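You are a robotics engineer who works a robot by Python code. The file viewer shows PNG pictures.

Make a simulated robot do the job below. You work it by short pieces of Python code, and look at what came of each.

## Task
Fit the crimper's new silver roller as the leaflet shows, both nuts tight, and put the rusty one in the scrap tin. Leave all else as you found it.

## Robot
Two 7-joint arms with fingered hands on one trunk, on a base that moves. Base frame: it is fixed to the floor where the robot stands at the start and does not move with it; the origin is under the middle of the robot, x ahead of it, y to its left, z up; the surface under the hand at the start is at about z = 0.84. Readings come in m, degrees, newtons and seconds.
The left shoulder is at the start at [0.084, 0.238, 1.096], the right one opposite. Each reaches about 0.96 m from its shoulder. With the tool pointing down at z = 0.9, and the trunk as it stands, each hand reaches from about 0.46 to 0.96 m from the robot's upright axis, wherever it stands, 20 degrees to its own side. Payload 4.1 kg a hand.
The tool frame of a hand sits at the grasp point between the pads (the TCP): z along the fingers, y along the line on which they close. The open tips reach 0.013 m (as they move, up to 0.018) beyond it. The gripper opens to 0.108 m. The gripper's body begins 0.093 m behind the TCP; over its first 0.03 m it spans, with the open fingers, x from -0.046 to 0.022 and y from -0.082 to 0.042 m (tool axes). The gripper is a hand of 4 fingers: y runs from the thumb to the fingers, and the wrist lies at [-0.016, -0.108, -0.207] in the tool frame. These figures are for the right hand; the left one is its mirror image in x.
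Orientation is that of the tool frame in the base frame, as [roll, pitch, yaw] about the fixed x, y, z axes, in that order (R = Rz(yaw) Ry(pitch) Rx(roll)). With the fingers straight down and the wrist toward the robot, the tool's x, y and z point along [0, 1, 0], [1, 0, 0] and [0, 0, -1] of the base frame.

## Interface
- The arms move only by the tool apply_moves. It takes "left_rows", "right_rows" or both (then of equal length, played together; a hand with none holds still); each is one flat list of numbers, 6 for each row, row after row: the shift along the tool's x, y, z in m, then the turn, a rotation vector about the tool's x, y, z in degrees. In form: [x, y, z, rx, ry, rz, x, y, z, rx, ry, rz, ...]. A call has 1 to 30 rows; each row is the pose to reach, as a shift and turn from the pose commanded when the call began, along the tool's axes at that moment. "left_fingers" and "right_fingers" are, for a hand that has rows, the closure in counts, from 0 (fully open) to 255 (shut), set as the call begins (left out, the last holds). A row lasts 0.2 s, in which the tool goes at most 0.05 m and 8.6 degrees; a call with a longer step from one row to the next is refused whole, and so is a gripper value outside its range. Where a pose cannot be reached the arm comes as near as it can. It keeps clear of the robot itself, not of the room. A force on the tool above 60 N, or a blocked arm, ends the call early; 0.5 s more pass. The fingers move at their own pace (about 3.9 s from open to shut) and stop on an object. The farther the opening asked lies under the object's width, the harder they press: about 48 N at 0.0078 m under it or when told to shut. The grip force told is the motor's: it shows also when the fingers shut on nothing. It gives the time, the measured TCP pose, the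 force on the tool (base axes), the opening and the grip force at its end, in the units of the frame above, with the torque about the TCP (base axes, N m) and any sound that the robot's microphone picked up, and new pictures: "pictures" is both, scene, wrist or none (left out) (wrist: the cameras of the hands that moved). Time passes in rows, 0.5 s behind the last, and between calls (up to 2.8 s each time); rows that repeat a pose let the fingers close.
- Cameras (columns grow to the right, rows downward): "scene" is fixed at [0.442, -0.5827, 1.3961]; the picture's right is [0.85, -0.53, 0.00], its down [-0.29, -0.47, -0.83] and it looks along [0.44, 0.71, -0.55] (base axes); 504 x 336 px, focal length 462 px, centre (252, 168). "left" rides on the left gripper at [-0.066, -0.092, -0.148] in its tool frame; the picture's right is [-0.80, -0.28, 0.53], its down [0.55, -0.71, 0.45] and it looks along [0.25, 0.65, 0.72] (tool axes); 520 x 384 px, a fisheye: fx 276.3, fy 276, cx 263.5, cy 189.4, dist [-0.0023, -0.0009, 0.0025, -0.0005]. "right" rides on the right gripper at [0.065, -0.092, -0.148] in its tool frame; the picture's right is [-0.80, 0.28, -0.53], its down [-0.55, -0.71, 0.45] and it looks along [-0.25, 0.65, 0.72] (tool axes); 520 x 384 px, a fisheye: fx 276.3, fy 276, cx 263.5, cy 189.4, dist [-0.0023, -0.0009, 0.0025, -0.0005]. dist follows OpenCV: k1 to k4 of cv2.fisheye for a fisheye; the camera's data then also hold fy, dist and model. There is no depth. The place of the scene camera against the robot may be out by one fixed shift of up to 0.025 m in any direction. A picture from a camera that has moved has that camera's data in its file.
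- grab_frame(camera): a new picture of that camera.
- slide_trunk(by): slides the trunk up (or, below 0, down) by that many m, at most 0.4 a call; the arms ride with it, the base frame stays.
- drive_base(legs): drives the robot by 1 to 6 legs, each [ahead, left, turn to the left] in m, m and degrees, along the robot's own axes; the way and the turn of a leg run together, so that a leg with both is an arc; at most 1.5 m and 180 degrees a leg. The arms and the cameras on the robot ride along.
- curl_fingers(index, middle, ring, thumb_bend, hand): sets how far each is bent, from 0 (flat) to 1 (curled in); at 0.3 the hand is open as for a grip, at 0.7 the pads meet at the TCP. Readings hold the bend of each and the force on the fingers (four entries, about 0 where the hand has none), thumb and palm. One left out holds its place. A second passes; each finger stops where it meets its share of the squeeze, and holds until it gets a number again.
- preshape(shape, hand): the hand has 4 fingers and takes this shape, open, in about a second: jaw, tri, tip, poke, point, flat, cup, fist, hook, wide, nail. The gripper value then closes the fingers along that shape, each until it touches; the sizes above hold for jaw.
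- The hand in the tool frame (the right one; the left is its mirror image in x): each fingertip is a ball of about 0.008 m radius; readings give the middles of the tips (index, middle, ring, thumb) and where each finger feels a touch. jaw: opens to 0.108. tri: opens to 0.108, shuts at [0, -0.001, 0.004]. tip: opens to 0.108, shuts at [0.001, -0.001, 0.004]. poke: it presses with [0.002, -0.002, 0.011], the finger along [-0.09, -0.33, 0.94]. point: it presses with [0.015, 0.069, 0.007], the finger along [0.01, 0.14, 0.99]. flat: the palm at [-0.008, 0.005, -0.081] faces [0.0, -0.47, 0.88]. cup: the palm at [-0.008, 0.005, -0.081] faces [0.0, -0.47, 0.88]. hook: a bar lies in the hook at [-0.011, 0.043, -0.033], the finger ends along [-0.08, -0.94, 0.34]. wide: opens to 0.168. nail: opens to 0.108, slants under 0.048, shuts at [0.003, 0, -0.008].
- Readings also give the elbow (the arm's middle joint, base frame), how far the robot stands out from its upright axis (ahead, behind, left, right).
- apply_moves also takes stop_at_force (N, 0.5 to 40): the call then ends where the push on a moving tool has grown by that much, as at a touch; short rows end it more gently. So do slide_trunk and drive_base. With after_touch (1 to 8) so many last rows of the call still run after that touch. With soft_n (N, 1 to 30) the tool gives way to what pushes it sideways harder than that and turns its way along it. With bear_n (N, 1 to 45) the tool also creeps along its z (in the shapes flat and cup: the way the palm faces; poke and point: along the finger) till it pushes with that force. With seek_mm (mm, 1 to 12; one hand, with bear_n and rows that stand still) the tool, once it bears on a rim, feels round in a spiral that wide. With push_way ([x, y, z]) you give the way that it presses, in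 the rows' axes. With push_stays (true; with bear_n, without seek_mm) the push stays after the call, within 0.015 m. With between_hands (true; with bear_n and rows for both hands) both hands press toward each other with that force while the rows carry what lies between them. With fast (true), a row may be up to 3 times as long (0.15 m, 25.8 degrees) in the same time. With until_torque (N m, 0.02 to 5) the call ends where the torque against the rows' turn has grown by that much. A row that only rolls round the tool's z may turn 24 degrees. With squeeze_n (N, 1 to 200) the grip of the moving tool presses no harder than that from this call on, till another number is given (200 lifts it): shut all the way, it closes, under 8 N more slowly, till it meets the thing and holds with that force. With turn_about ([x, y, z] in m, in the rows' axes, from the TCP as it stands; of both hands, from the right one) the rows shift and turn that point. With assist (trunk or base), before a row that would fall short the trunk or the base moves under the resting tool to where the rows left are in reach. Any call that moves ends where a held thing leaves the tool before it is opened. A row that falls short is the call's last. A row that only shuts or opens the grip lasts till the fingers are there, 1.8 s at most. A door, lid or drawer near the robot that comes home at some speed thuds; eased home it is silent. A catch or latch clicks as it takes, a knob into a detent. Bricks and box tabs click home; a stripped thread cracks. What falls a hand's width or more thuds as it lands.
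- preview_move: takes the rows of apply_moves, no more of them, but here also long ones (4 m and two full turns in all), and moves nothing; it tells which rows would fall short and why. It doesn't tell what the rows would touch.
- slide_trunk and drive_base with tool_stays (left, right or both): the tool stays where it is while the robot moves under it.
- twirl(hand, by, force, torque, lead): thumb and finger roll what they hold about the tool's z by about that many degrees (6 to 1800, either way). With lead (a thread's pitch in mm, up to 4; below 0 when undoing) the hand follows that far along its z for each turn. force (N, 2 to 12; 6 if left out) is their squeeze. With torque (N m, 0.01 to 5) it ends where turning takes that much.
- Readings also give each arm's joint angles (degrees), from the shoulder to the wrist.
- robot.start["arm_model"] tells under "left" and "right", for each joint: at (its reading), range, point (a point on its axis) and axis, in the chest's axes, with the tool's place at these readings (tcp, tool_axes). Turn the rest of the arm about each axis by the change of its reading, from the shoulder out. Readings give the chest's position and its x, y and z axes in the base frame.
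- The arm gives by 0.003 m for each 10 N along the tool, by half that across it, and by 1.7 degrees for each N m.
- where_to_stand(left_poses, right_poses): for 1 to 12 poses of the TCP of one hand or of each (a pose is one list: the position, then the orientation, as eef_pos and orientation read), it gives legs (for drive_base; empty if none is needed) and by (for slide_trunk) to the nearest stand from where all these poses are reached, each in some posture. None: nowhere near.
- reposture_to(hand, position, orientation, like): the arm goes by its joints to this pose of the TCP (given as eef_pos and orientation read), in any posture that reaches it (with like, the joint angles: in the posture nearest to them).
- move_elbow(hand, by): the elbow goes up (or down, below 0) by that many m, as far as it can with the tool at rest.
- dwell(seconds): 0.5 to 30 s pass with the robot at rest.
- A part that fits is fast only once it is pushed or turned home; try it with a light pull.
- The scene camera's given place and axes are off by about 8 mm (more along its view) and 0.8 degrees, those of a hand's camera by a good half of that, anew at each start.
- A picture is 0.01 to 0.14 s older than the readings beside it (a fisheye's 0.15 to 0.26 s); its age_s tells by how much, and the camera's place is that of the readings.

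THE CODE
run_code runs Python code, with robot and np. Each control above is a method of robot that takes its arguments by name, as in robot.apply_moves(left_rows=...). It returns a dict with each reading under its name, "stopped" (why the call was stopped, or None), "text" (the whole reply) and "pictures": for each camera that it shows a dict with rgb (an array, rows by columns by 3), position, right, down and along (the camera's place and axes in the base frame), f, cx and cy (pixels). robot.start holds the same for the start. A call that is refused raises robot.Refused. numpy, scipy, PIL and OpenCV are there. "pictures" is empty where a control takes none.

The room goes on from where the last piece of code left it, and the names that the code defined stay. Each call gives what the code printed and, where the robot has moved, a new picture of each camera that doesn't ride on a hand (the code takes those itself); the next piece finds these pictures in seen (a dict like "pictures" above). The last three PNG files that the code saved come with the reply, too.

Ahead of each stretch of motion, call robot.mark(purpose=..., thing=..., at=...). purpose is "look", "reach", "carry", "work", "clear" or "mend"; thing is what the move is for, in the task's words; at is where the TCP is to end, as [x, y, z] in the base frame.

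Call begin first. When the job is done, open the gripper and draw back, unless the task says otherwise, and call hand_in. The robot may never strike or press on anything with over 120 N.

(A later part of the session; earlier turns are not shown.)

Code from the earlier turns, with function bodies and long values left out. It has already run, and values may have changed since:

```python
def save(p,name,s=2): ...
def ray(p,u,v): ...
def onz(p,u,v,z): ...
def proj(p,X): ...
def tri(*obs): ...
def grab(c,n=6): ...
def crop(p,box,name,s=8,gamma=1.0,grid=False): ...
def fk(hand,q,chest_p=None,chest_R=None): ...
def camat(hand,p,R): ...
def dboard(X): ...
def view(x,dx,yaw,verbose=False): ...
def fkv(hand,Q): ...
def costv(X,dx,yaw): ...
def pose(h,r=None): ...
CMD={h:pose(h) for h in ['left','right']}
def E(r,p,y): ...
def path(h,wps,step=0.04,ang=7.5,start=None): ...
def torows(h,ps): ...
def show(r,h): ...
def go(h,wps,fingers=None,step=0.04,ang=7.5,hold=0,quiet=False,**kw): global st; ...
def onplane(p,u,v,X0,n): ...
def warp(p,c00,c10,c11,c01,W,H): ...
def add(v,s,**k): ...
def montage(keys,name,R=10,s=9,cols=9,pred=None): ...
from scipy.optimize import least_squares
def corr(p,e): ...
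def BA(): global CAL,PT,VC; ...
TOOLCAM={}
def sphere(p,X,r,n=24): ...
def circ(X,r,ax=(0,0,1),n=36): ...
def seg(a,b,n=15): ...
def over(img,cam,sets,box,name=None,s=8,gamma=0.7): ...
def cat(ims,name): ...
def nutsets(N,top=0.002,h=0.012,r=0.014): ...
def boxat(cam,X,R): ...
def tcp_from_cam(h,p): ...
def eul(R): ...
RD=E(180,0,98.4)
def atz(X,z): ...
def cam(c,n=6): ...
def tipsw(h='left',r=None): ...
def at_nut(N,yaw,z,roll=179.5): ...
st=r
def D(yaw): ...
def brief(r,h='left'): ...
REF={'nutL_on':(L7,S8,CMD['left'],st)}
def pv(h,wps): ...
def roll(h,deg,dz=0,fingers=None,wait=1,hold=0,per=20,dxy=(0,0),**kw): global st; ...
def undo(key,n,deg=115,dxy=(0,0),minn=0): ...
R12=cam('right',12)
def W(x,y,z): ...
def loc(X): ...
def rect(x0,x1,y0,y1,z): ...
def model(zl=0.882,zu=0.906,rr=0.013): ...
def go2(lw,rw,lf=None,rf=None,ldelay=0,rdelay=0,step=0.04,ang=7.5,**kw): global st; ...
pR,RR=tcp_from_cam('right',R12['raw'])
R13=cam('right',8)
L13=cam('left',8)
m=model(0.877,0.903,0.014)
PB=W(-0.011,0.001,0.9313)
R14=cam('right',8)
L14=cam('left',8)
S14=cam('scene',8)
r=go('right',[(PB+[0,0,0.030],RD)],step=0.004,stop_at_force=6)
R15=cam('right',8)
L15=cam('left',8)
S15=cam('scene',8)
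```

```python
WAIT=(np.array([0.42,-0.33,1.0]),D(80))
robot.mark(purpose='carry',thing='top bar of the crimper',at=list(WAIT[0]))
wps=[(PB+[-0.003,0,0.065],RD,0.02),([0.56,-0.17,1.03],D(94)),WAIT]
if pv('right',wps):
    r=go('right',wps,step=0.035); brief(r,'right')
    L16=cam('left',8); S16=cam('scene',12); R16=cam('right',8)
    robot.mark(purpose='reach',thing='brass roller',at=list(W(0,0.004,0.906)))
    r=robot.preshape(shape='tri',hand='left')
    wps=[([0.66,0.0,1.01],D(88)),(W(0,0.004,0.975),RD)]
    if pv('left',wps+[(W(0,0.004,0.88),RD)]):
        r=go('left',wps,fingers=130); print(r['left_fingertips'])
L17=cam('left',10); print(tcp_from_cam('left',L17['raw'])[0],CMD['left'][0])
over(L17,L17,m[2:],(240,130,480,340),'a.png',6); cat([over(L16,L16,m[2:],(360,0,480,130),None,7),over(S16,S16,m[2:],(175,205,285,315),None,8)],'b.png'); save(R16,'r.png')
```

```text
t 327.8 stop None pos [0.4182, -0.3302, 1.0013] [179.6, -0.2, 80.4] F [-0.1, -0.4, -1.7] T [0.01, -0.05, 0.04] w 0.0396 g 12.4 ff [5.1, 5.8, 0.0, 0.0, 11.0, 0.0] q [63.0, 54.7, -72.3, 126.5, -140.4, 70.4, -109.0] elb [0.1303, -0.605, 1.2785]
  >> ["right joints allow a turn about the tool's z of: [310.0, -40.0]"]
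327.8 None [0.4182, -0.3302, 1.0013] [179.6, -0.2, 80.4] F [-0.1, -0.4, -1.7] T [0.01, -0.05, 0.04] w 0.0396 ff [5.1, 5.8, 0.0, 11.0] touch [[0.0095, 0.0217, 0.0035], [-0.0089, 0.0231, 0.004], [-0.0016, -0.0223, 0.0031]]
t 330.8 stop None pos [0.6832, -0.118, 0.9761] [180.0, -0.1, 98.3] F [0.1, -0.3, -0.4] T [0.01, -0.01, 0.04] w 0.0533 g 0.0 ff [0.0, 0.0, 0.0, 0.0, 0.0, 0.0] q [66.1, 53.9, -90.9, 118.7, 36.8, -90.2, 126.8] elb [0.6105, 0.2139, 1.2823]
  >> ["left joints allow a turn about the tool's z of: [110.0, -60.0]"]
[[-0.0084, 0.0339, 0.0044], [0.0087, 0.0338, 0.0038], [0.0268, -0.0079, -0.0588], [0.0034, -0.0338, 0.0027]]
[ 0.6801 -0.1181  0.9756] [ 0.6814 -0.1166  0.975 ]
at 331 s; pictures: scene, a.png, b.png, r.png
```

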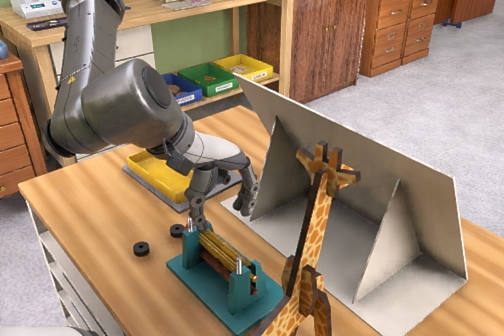

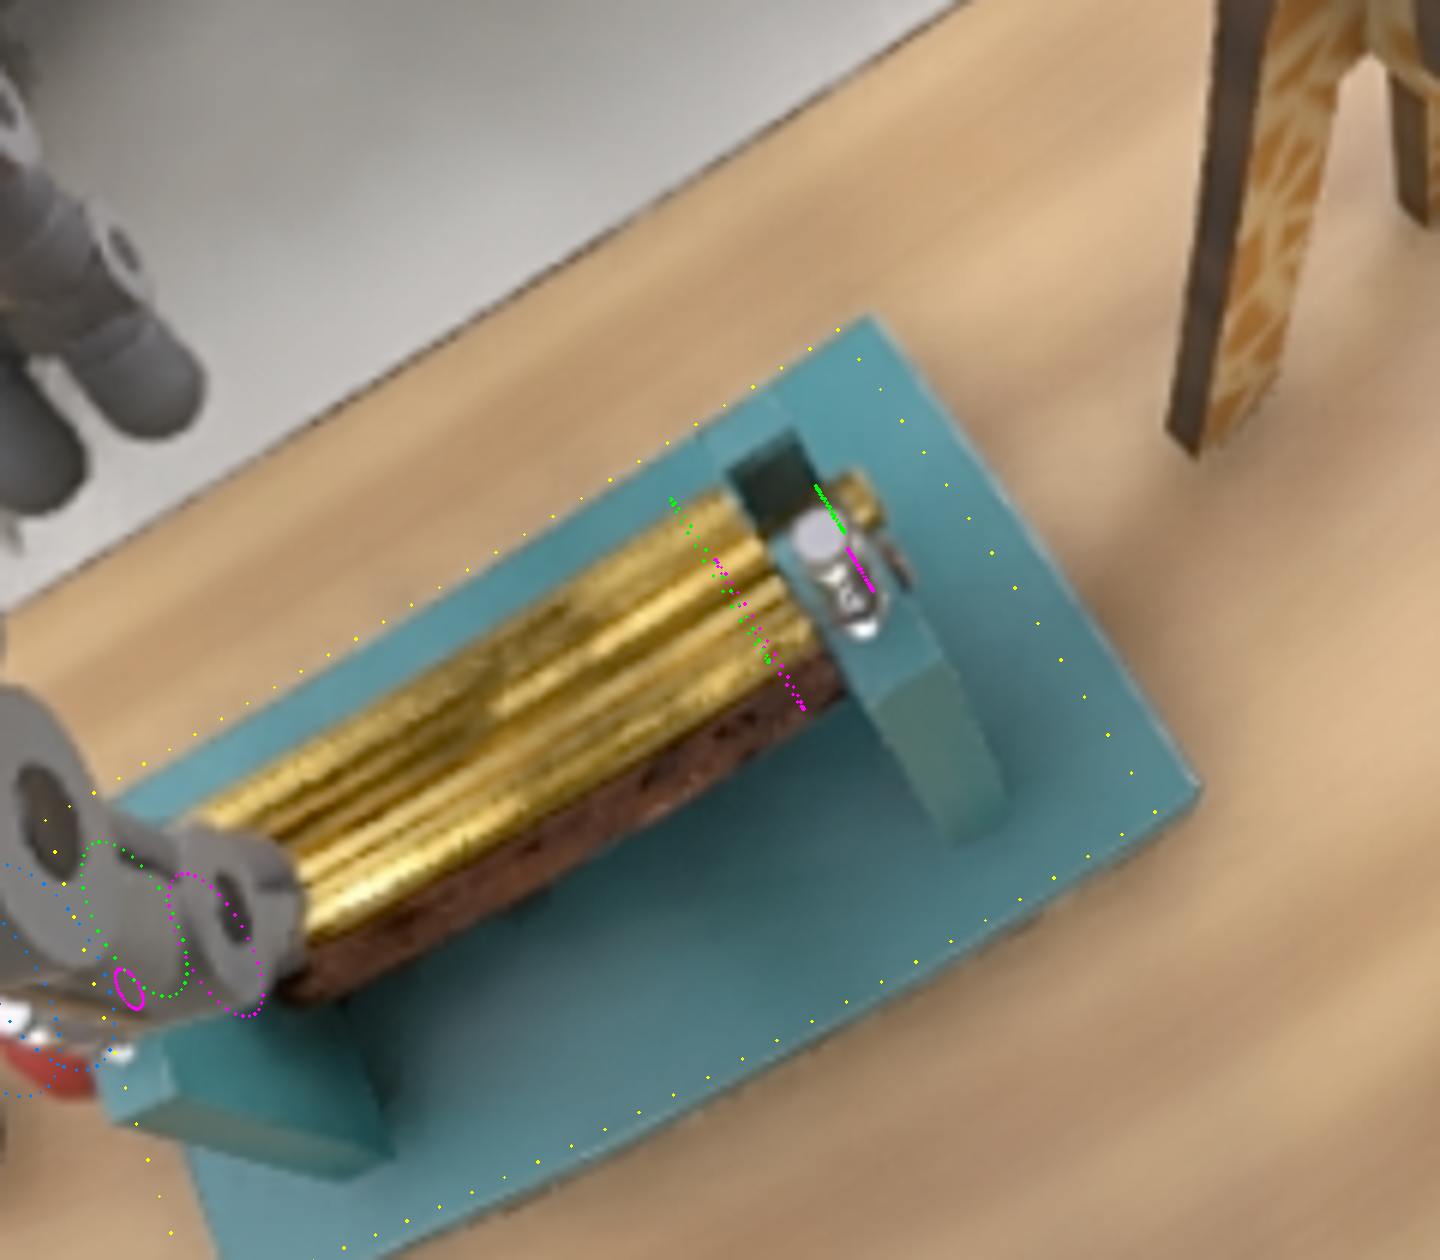

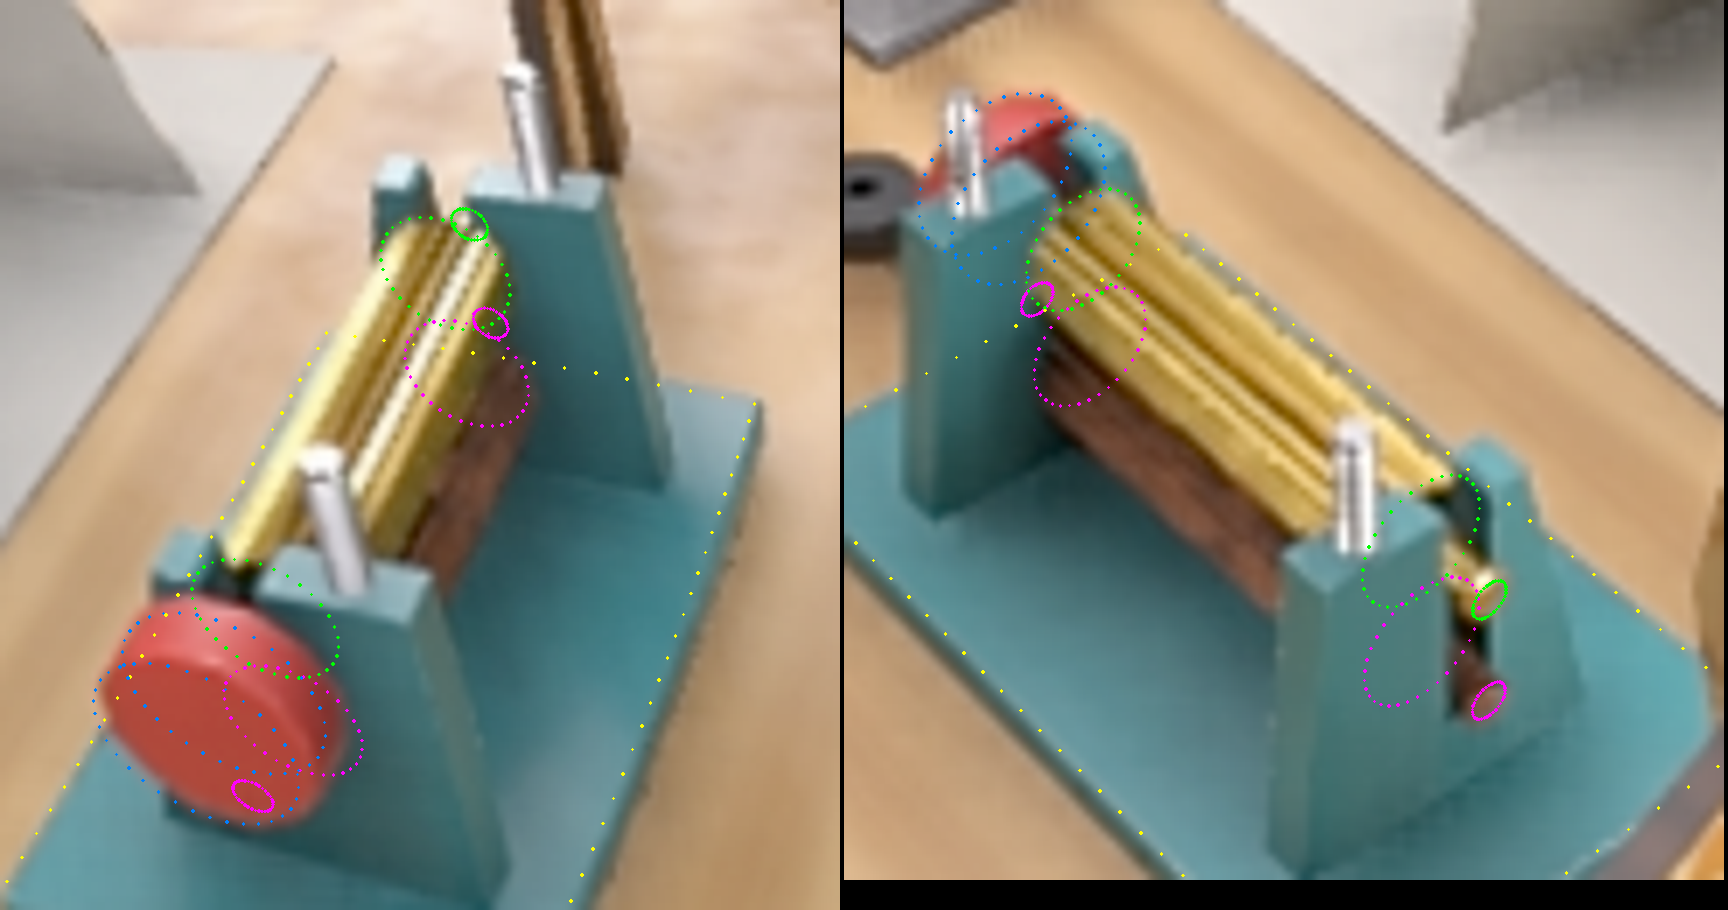

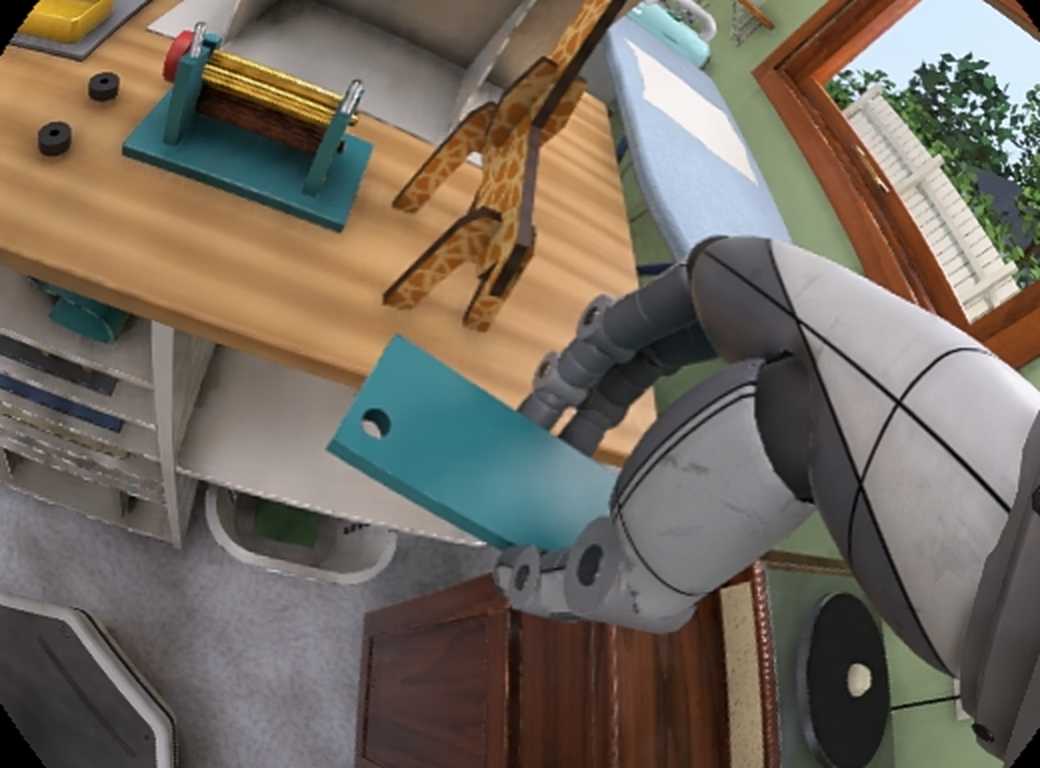

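```python
FE=dict(Bfl=W(.0542,.094,.85),Bfr=W(.0542,-.094,.85),Bnl=W(-.0542,.094,.85),Bnr=W(-.0542,-.094,.85),NL=W(-.021,.06,.9482),NR=W(-.021,-.06,.9482),F1=PT['F1'],F2=PT['F2'],Snl=PT['Snl'],Mfr=PT['Mfr'],Mnr=PT['Mnr'],Mnl=PT['Mnl'])
def locate(c,obs,h='left',sp=0.004,sr=0.006):
    def f(e):
        q=corr(c,e); return np.r_[np.ravel([(proj(q,FE[n] if isinstance(n,str) else n)-uv)/0.5 for n,uv in obs]),e[:3]/sp,e[3:]/sr]
    s=least_squares(f,np.zeros(6),x_scale=0.001); q=corr(c,s.x)
    t=corr(TOOLCAM[h],CAL[h[0].upper()]); R=np.array([q['right'],q['down'],q['along']]).T@np.array([t['right'],t['down'],t['along']]); p=q['position']-R@t['position']
    print('res px',(s.fun[:-6]*0.5).round(1),'tcp',p,'local',loc(p),eul(R)); q['tcp']=(p,R); return q
save(L17,'l.png',3); crop(R16,(95,235,205,300),'a.png',10,0.7)
q=locate(L17,[('Bfr',(240+868/6,130+313/6)),('Bnr',(240+1201/6,130+787/6)),('NR',(240+819/6,130+538/6))])
```

```text
res px [ 0.5 -0.2 -0.4  0.4 -0.1 -0.2] tcp [ 0.6808 -0.111   0.977 ] local [0.0002 0.0097 0.977 ] [-179.93   -0.4    97.96]
at 331 s; pictures: l.png, a.png
```

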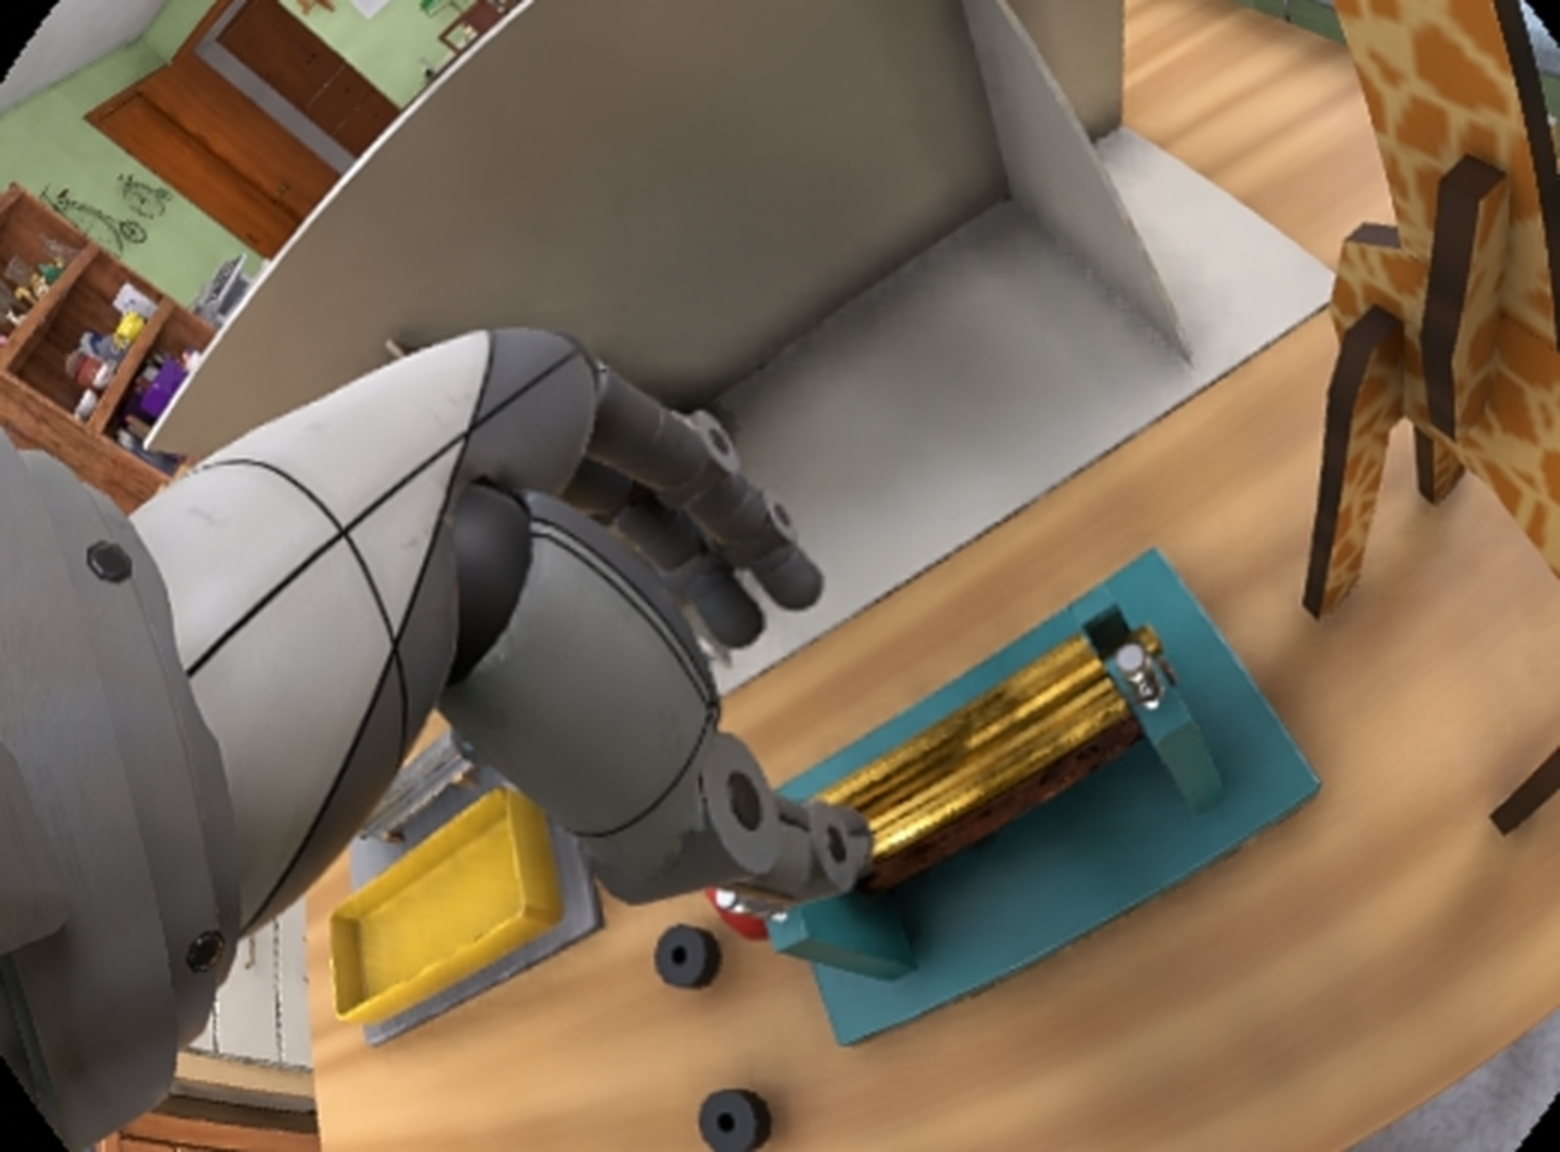

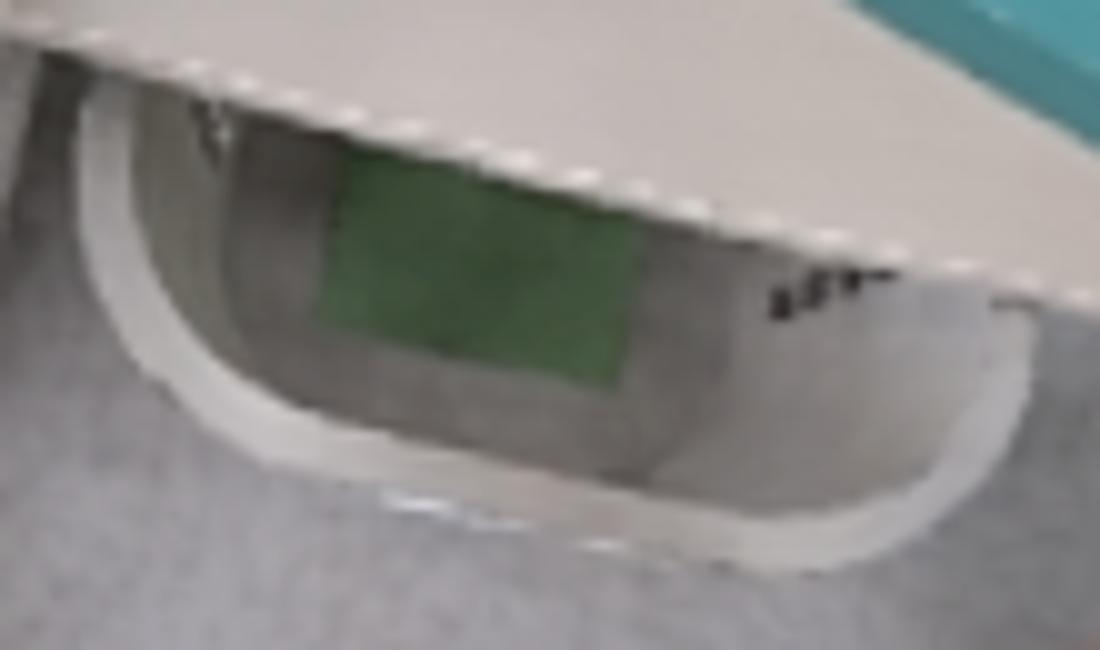

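```python
q=locate(L17,[('Bfr',(240+868/6,130+313/6)),('Bnr',(240+1201/6,130+787/6)),('NR',(240+819/6,130+538/6)),('F2',(1192/3,367/3)),('Bnl',(838/3,1044/3)),('Mnr',(601/3,925/3)),('Mnl',(369/3,1045/3))])
def sync(q,h='left',rot=False):
    p,R=q['tcp']; CMD[h]=(p.copy(),R.copy() if rot else CMD[h][1])
sync(q)
ZU=0.9035; ZL=0.877
r=go('left',[(W(0,0.005,0.935),RD,0.02),(W(0,0.005,ZU+0.003),RD,0.012)],fingers=140)
L18=cam('left',8); R18=cam('right',8); S18=cam('scene',8)
over(L18,L18,[FE[k] for k in FE],(240,100,480,340),'a.png',5); cat([over(R18,R18,[],(55,0,195,120),None,7),over(S18,S18,[],(175,205,285,315),None,8)],'b.png')
```

```text
res px [ 0.1  0.4 -0.6  0.5 -0.1 -0.4  0.5 -0.5  0.8  0.1 -1.3  0.   0.7 -0.3] tcp [ 0.6806 -0.1109  0.9775] local [0.0001 0.0098 0.9775] [179.87  -0.2   97.66]
t 333.2 stop None pos [0.6837, -0.1203, 0.9039] [179.9, 0.1, 98.1] F [-0.7, 0.0, 0.3] T [0.0, -0.02, 0.0] w 0.0485 g 0.1 ff [0.1, 0.0, 0.1, 0.0, 0.0, 0.0] q [61.1, 49.3, -94.3, 110.8, 30.5, -85.3, 128.5] elb [0.6038, 0.1959, 1.2381]
  >> ["left joints allow a turn about the tool's z of: [360.0, -60.0]"]
at 333 s; pictures: scene, a.png, b.png
```

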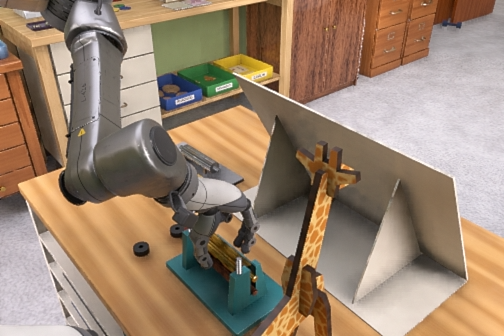

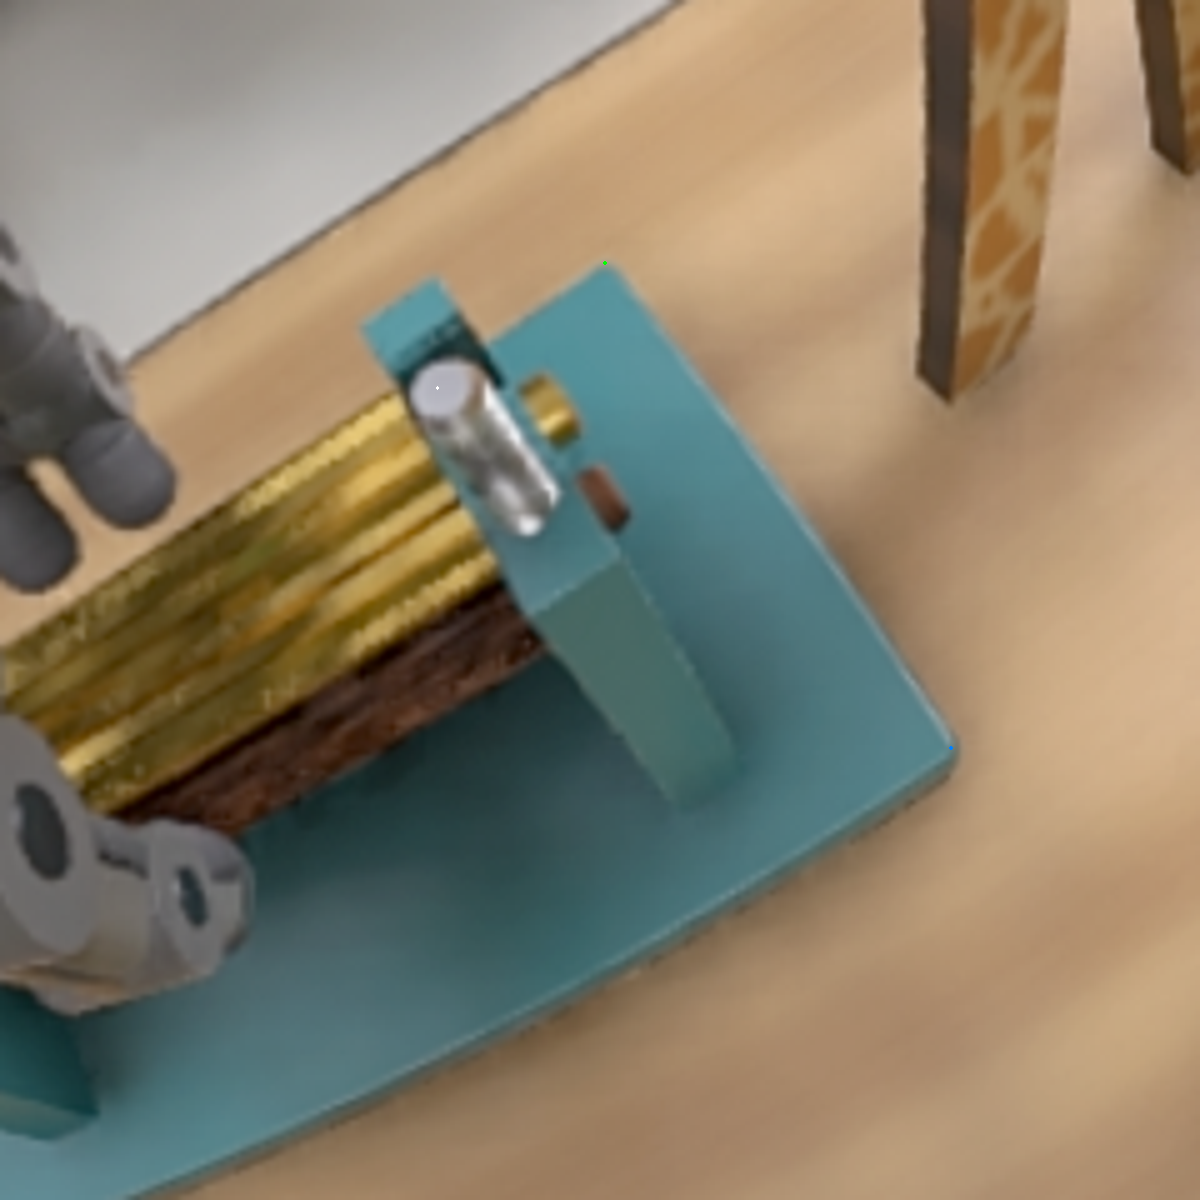

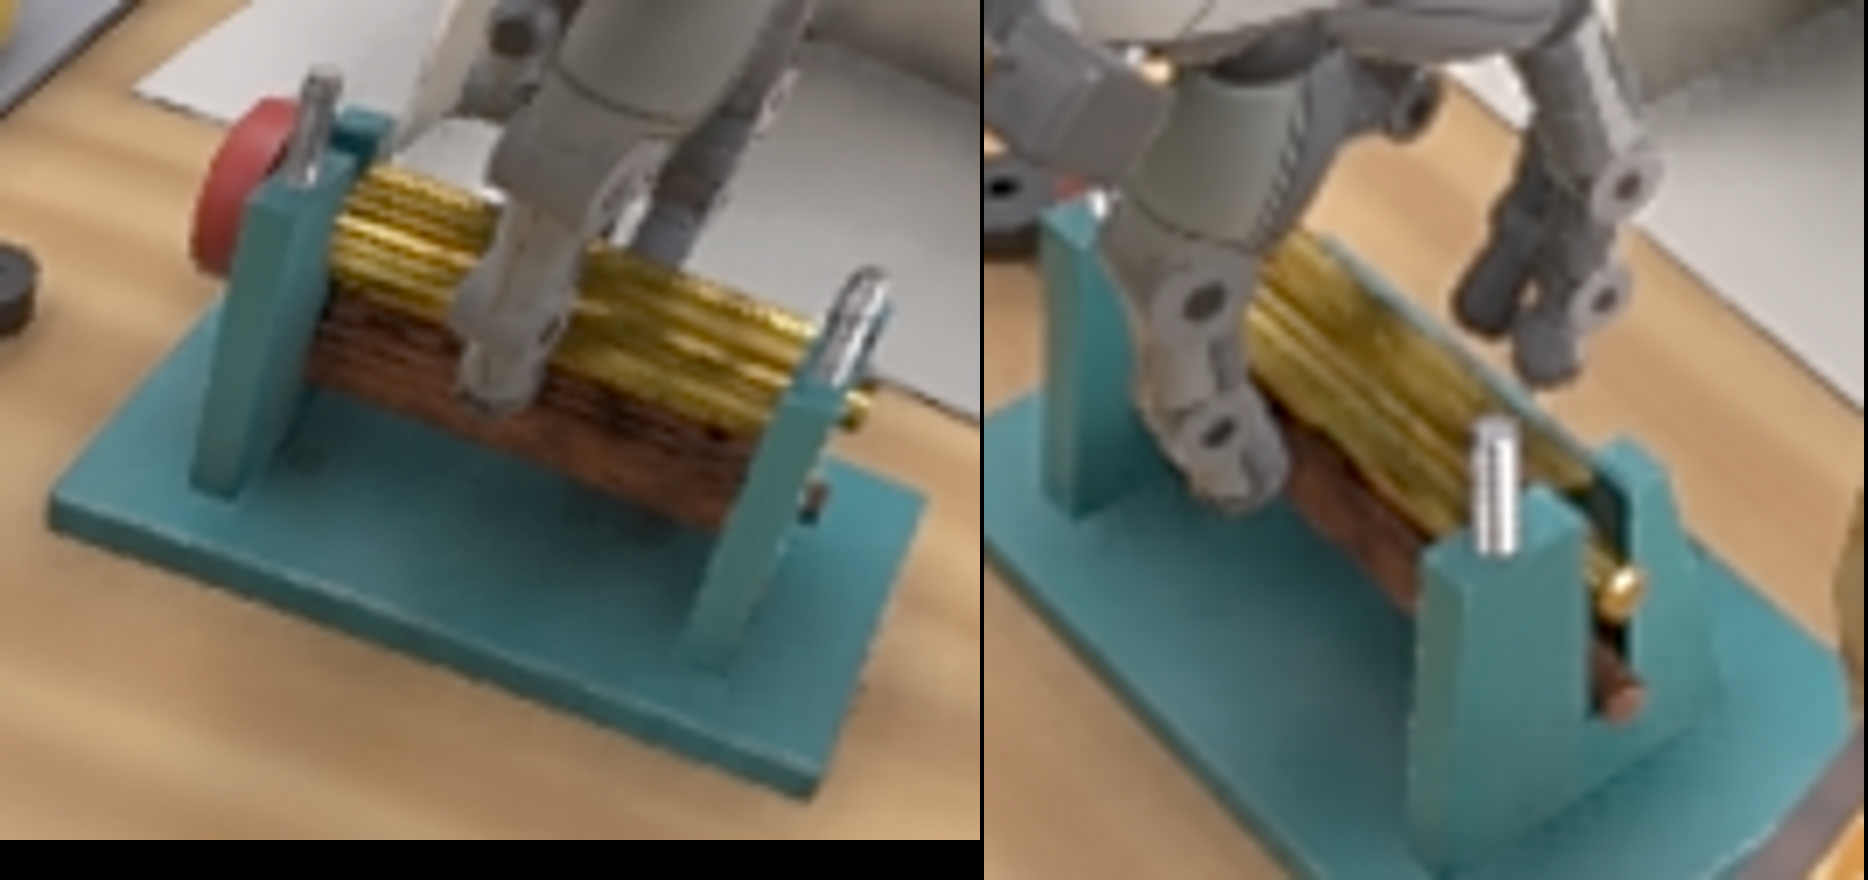

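```python
print(tcp_from_cam('left',L18['raw'])[0])
q=locate(L18,[('Bfr',(240+607/5,100+260/5)),('Bnr',(240+954/5,100+743/5)),('NR',(240+441/5,100+389/5))])
print('brass pin',loc(tri((q,240+560/5,100+402/5),(VC['S'],175+(1622-984)/8,205+598/8))[0]),'rust pin',loc(tri((q,240+615/5,100+492/5),(VC['S'],175+(1628-984)/8,205+702/8))[0]))
CMD['left']=((q['tcp'][0]+pose('left')[0])/2*[1,1,0]+[0,0,0.9042],E(179.9,0.05,98.1))
PU=W(0,0.004,0.9060)
r=go('left',[(PU,RD)],fingers=255,squeeze_n=20,hold=7); brief(r); print(r['left_fingertips'])
L19=cam('left',8); R19=cam('right',8); S19=cam('scene',8)
over(L19,L19,[FE[k] for k in FE],(200,100,480,340),'a.png',5); cat([over(R19,R19,[],(55,0,195,120),None,7),over(S19,S19,[],(175,205,285,315),None,8)],'b.png')
```

```text
[ 0.6819 -0.1213  0.9045]
res px [-0.   0.1 -0.1  0.1  0.  -0.1] tcp [ 0.6817 -0.1209  0.9052] local [-0.0004 -0.0003  0.9052] [180.    -0.11  98.07]
brass pin [-0.     -0.0701  0.9022] rust pin [ 0.0006 -0.0704  0.8742]
t 335.3 stop None pos [0.6833, -0.1162, 0.9062] [180.0, 0.1, 98.8] F [2.7, 1.3, 0.4] T [-0.04, -0.01, 0.02] w 0.0201 g 19.6 ff [11.8, 8.7, 0.0, 0.1, 19.2, 0.0] q [60.9, 49.7, -94.0, 111.5, 30.6, -85.9, 128.9] elb [0.6022, 0.1996, 1.2405]
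  >> ["left joints allow a turn about the tool's z of: [360.0, -60.0]"]
335.3 None [0.6833, -0.1162, 0.9062] [180.0, 0.1, 98.8] F [0.81, 0.47, 0.26] T [-0.04, -0.01, 0.02] w 0.0201 ff [11.8, 8.7, 0.0, 19.2] touch [[-0.0098, 0.0129, 0.0048], [0.0098, 0.0127, 0.0044], [0.0007, -0.0147, 0.0028]]
[[-0.0098, 0.0173, 0.0054], [0.0101, 0.0177, 0.0036], [0.0273, -0.0061, -0.0679], [0.0015, -0.0199, 0.0025]]
at 335 s; pictures: scene, a.png, b.png
```

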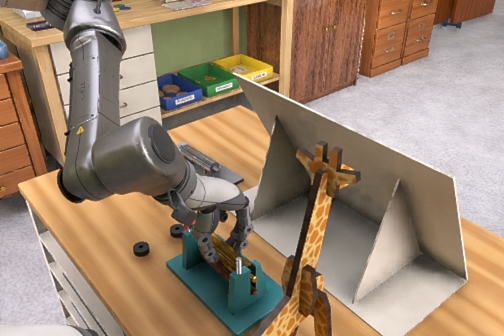

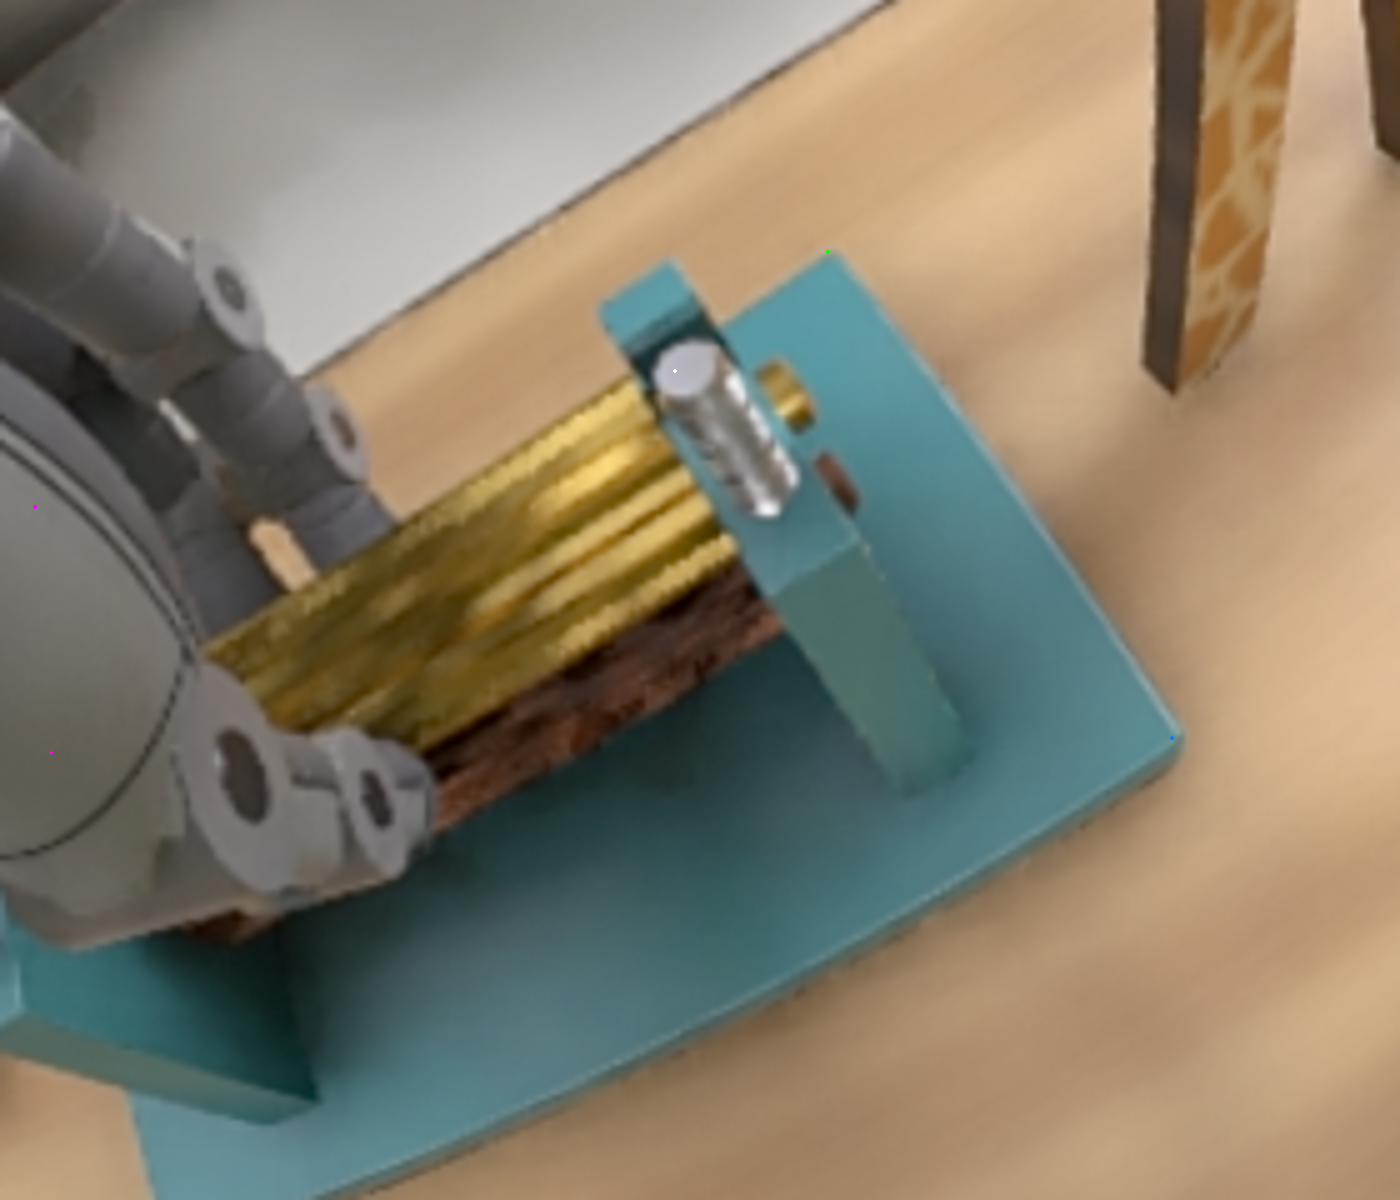

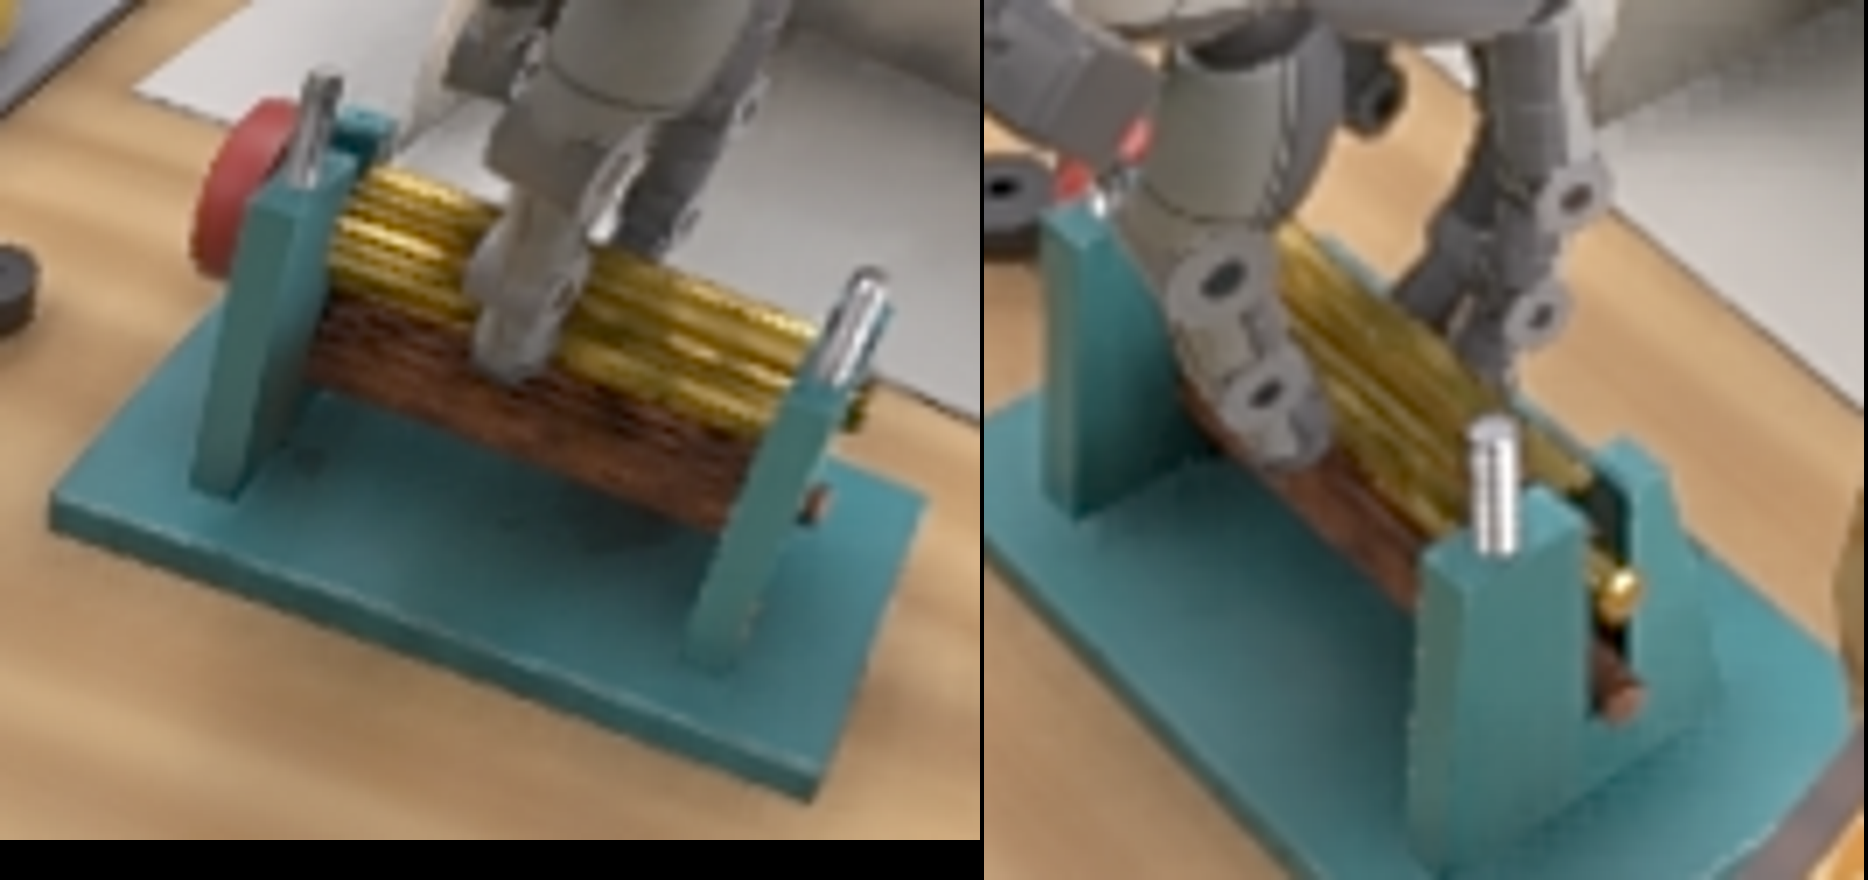

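```python
REF['br_on']=(L19,R19,S19,CMD['left'],st)
robot.mark(purpose='carry',thing='brass roller',at=[0.585,0.17,0.86])
r=go('left',[(PU+[0,0,0.030],RD)],step=0.005,stop_at_force=10,hold=2); brief(r)
L20=cam('left',8); R20=cam('right',8); S20=cam('scene',8); REF['br_up']=(L20,R20,S20,CMD['left'],st)
over(L20,L20,[FE[k] for k in FE],(200,100,480,340),'a.png',5); cat([over(R20,R20,[],(55,0,195,120),None,7),over(S20,S20,[],(175,195,285,305),None,8)],'b.png')
```

```text
t 337.4 stop None pos [0.682, -0.1167, 0.9365] [179.9, 0.1, 98.7] F [-0.1, 0.2, -2.0] T [-0.03, -0.02, -0.03] w 0.0197 g 20.0 ff [10.3, 8.5, 0.0, 0.0, 18.8, 0.0] q [62.6, 51.6, -92.1, 114.8, 32.9, -88.2, 127.8] elb [0.6065, 0.2033, 1.256]
  >> ["left joints allow a turn about the tool's z of: [360.0, -60.0]"]
337.4 None [0.682, -0.1167, 0.9365] [179.9, 0.1, 98.7] F [-0.08, 0.4, -2.68] T [-0.03, -0.02, -0.03] w 0.0197 ff [10.3, 8.5, 0.0, 18.8] touch [[-0.0103, 0.0119, 0.0051], [0.0085, 0.0136, 0.0039], [0.0009, -0.0156, 0.0033]]
at 337 s; pictures: scene, a.png, b.png
```

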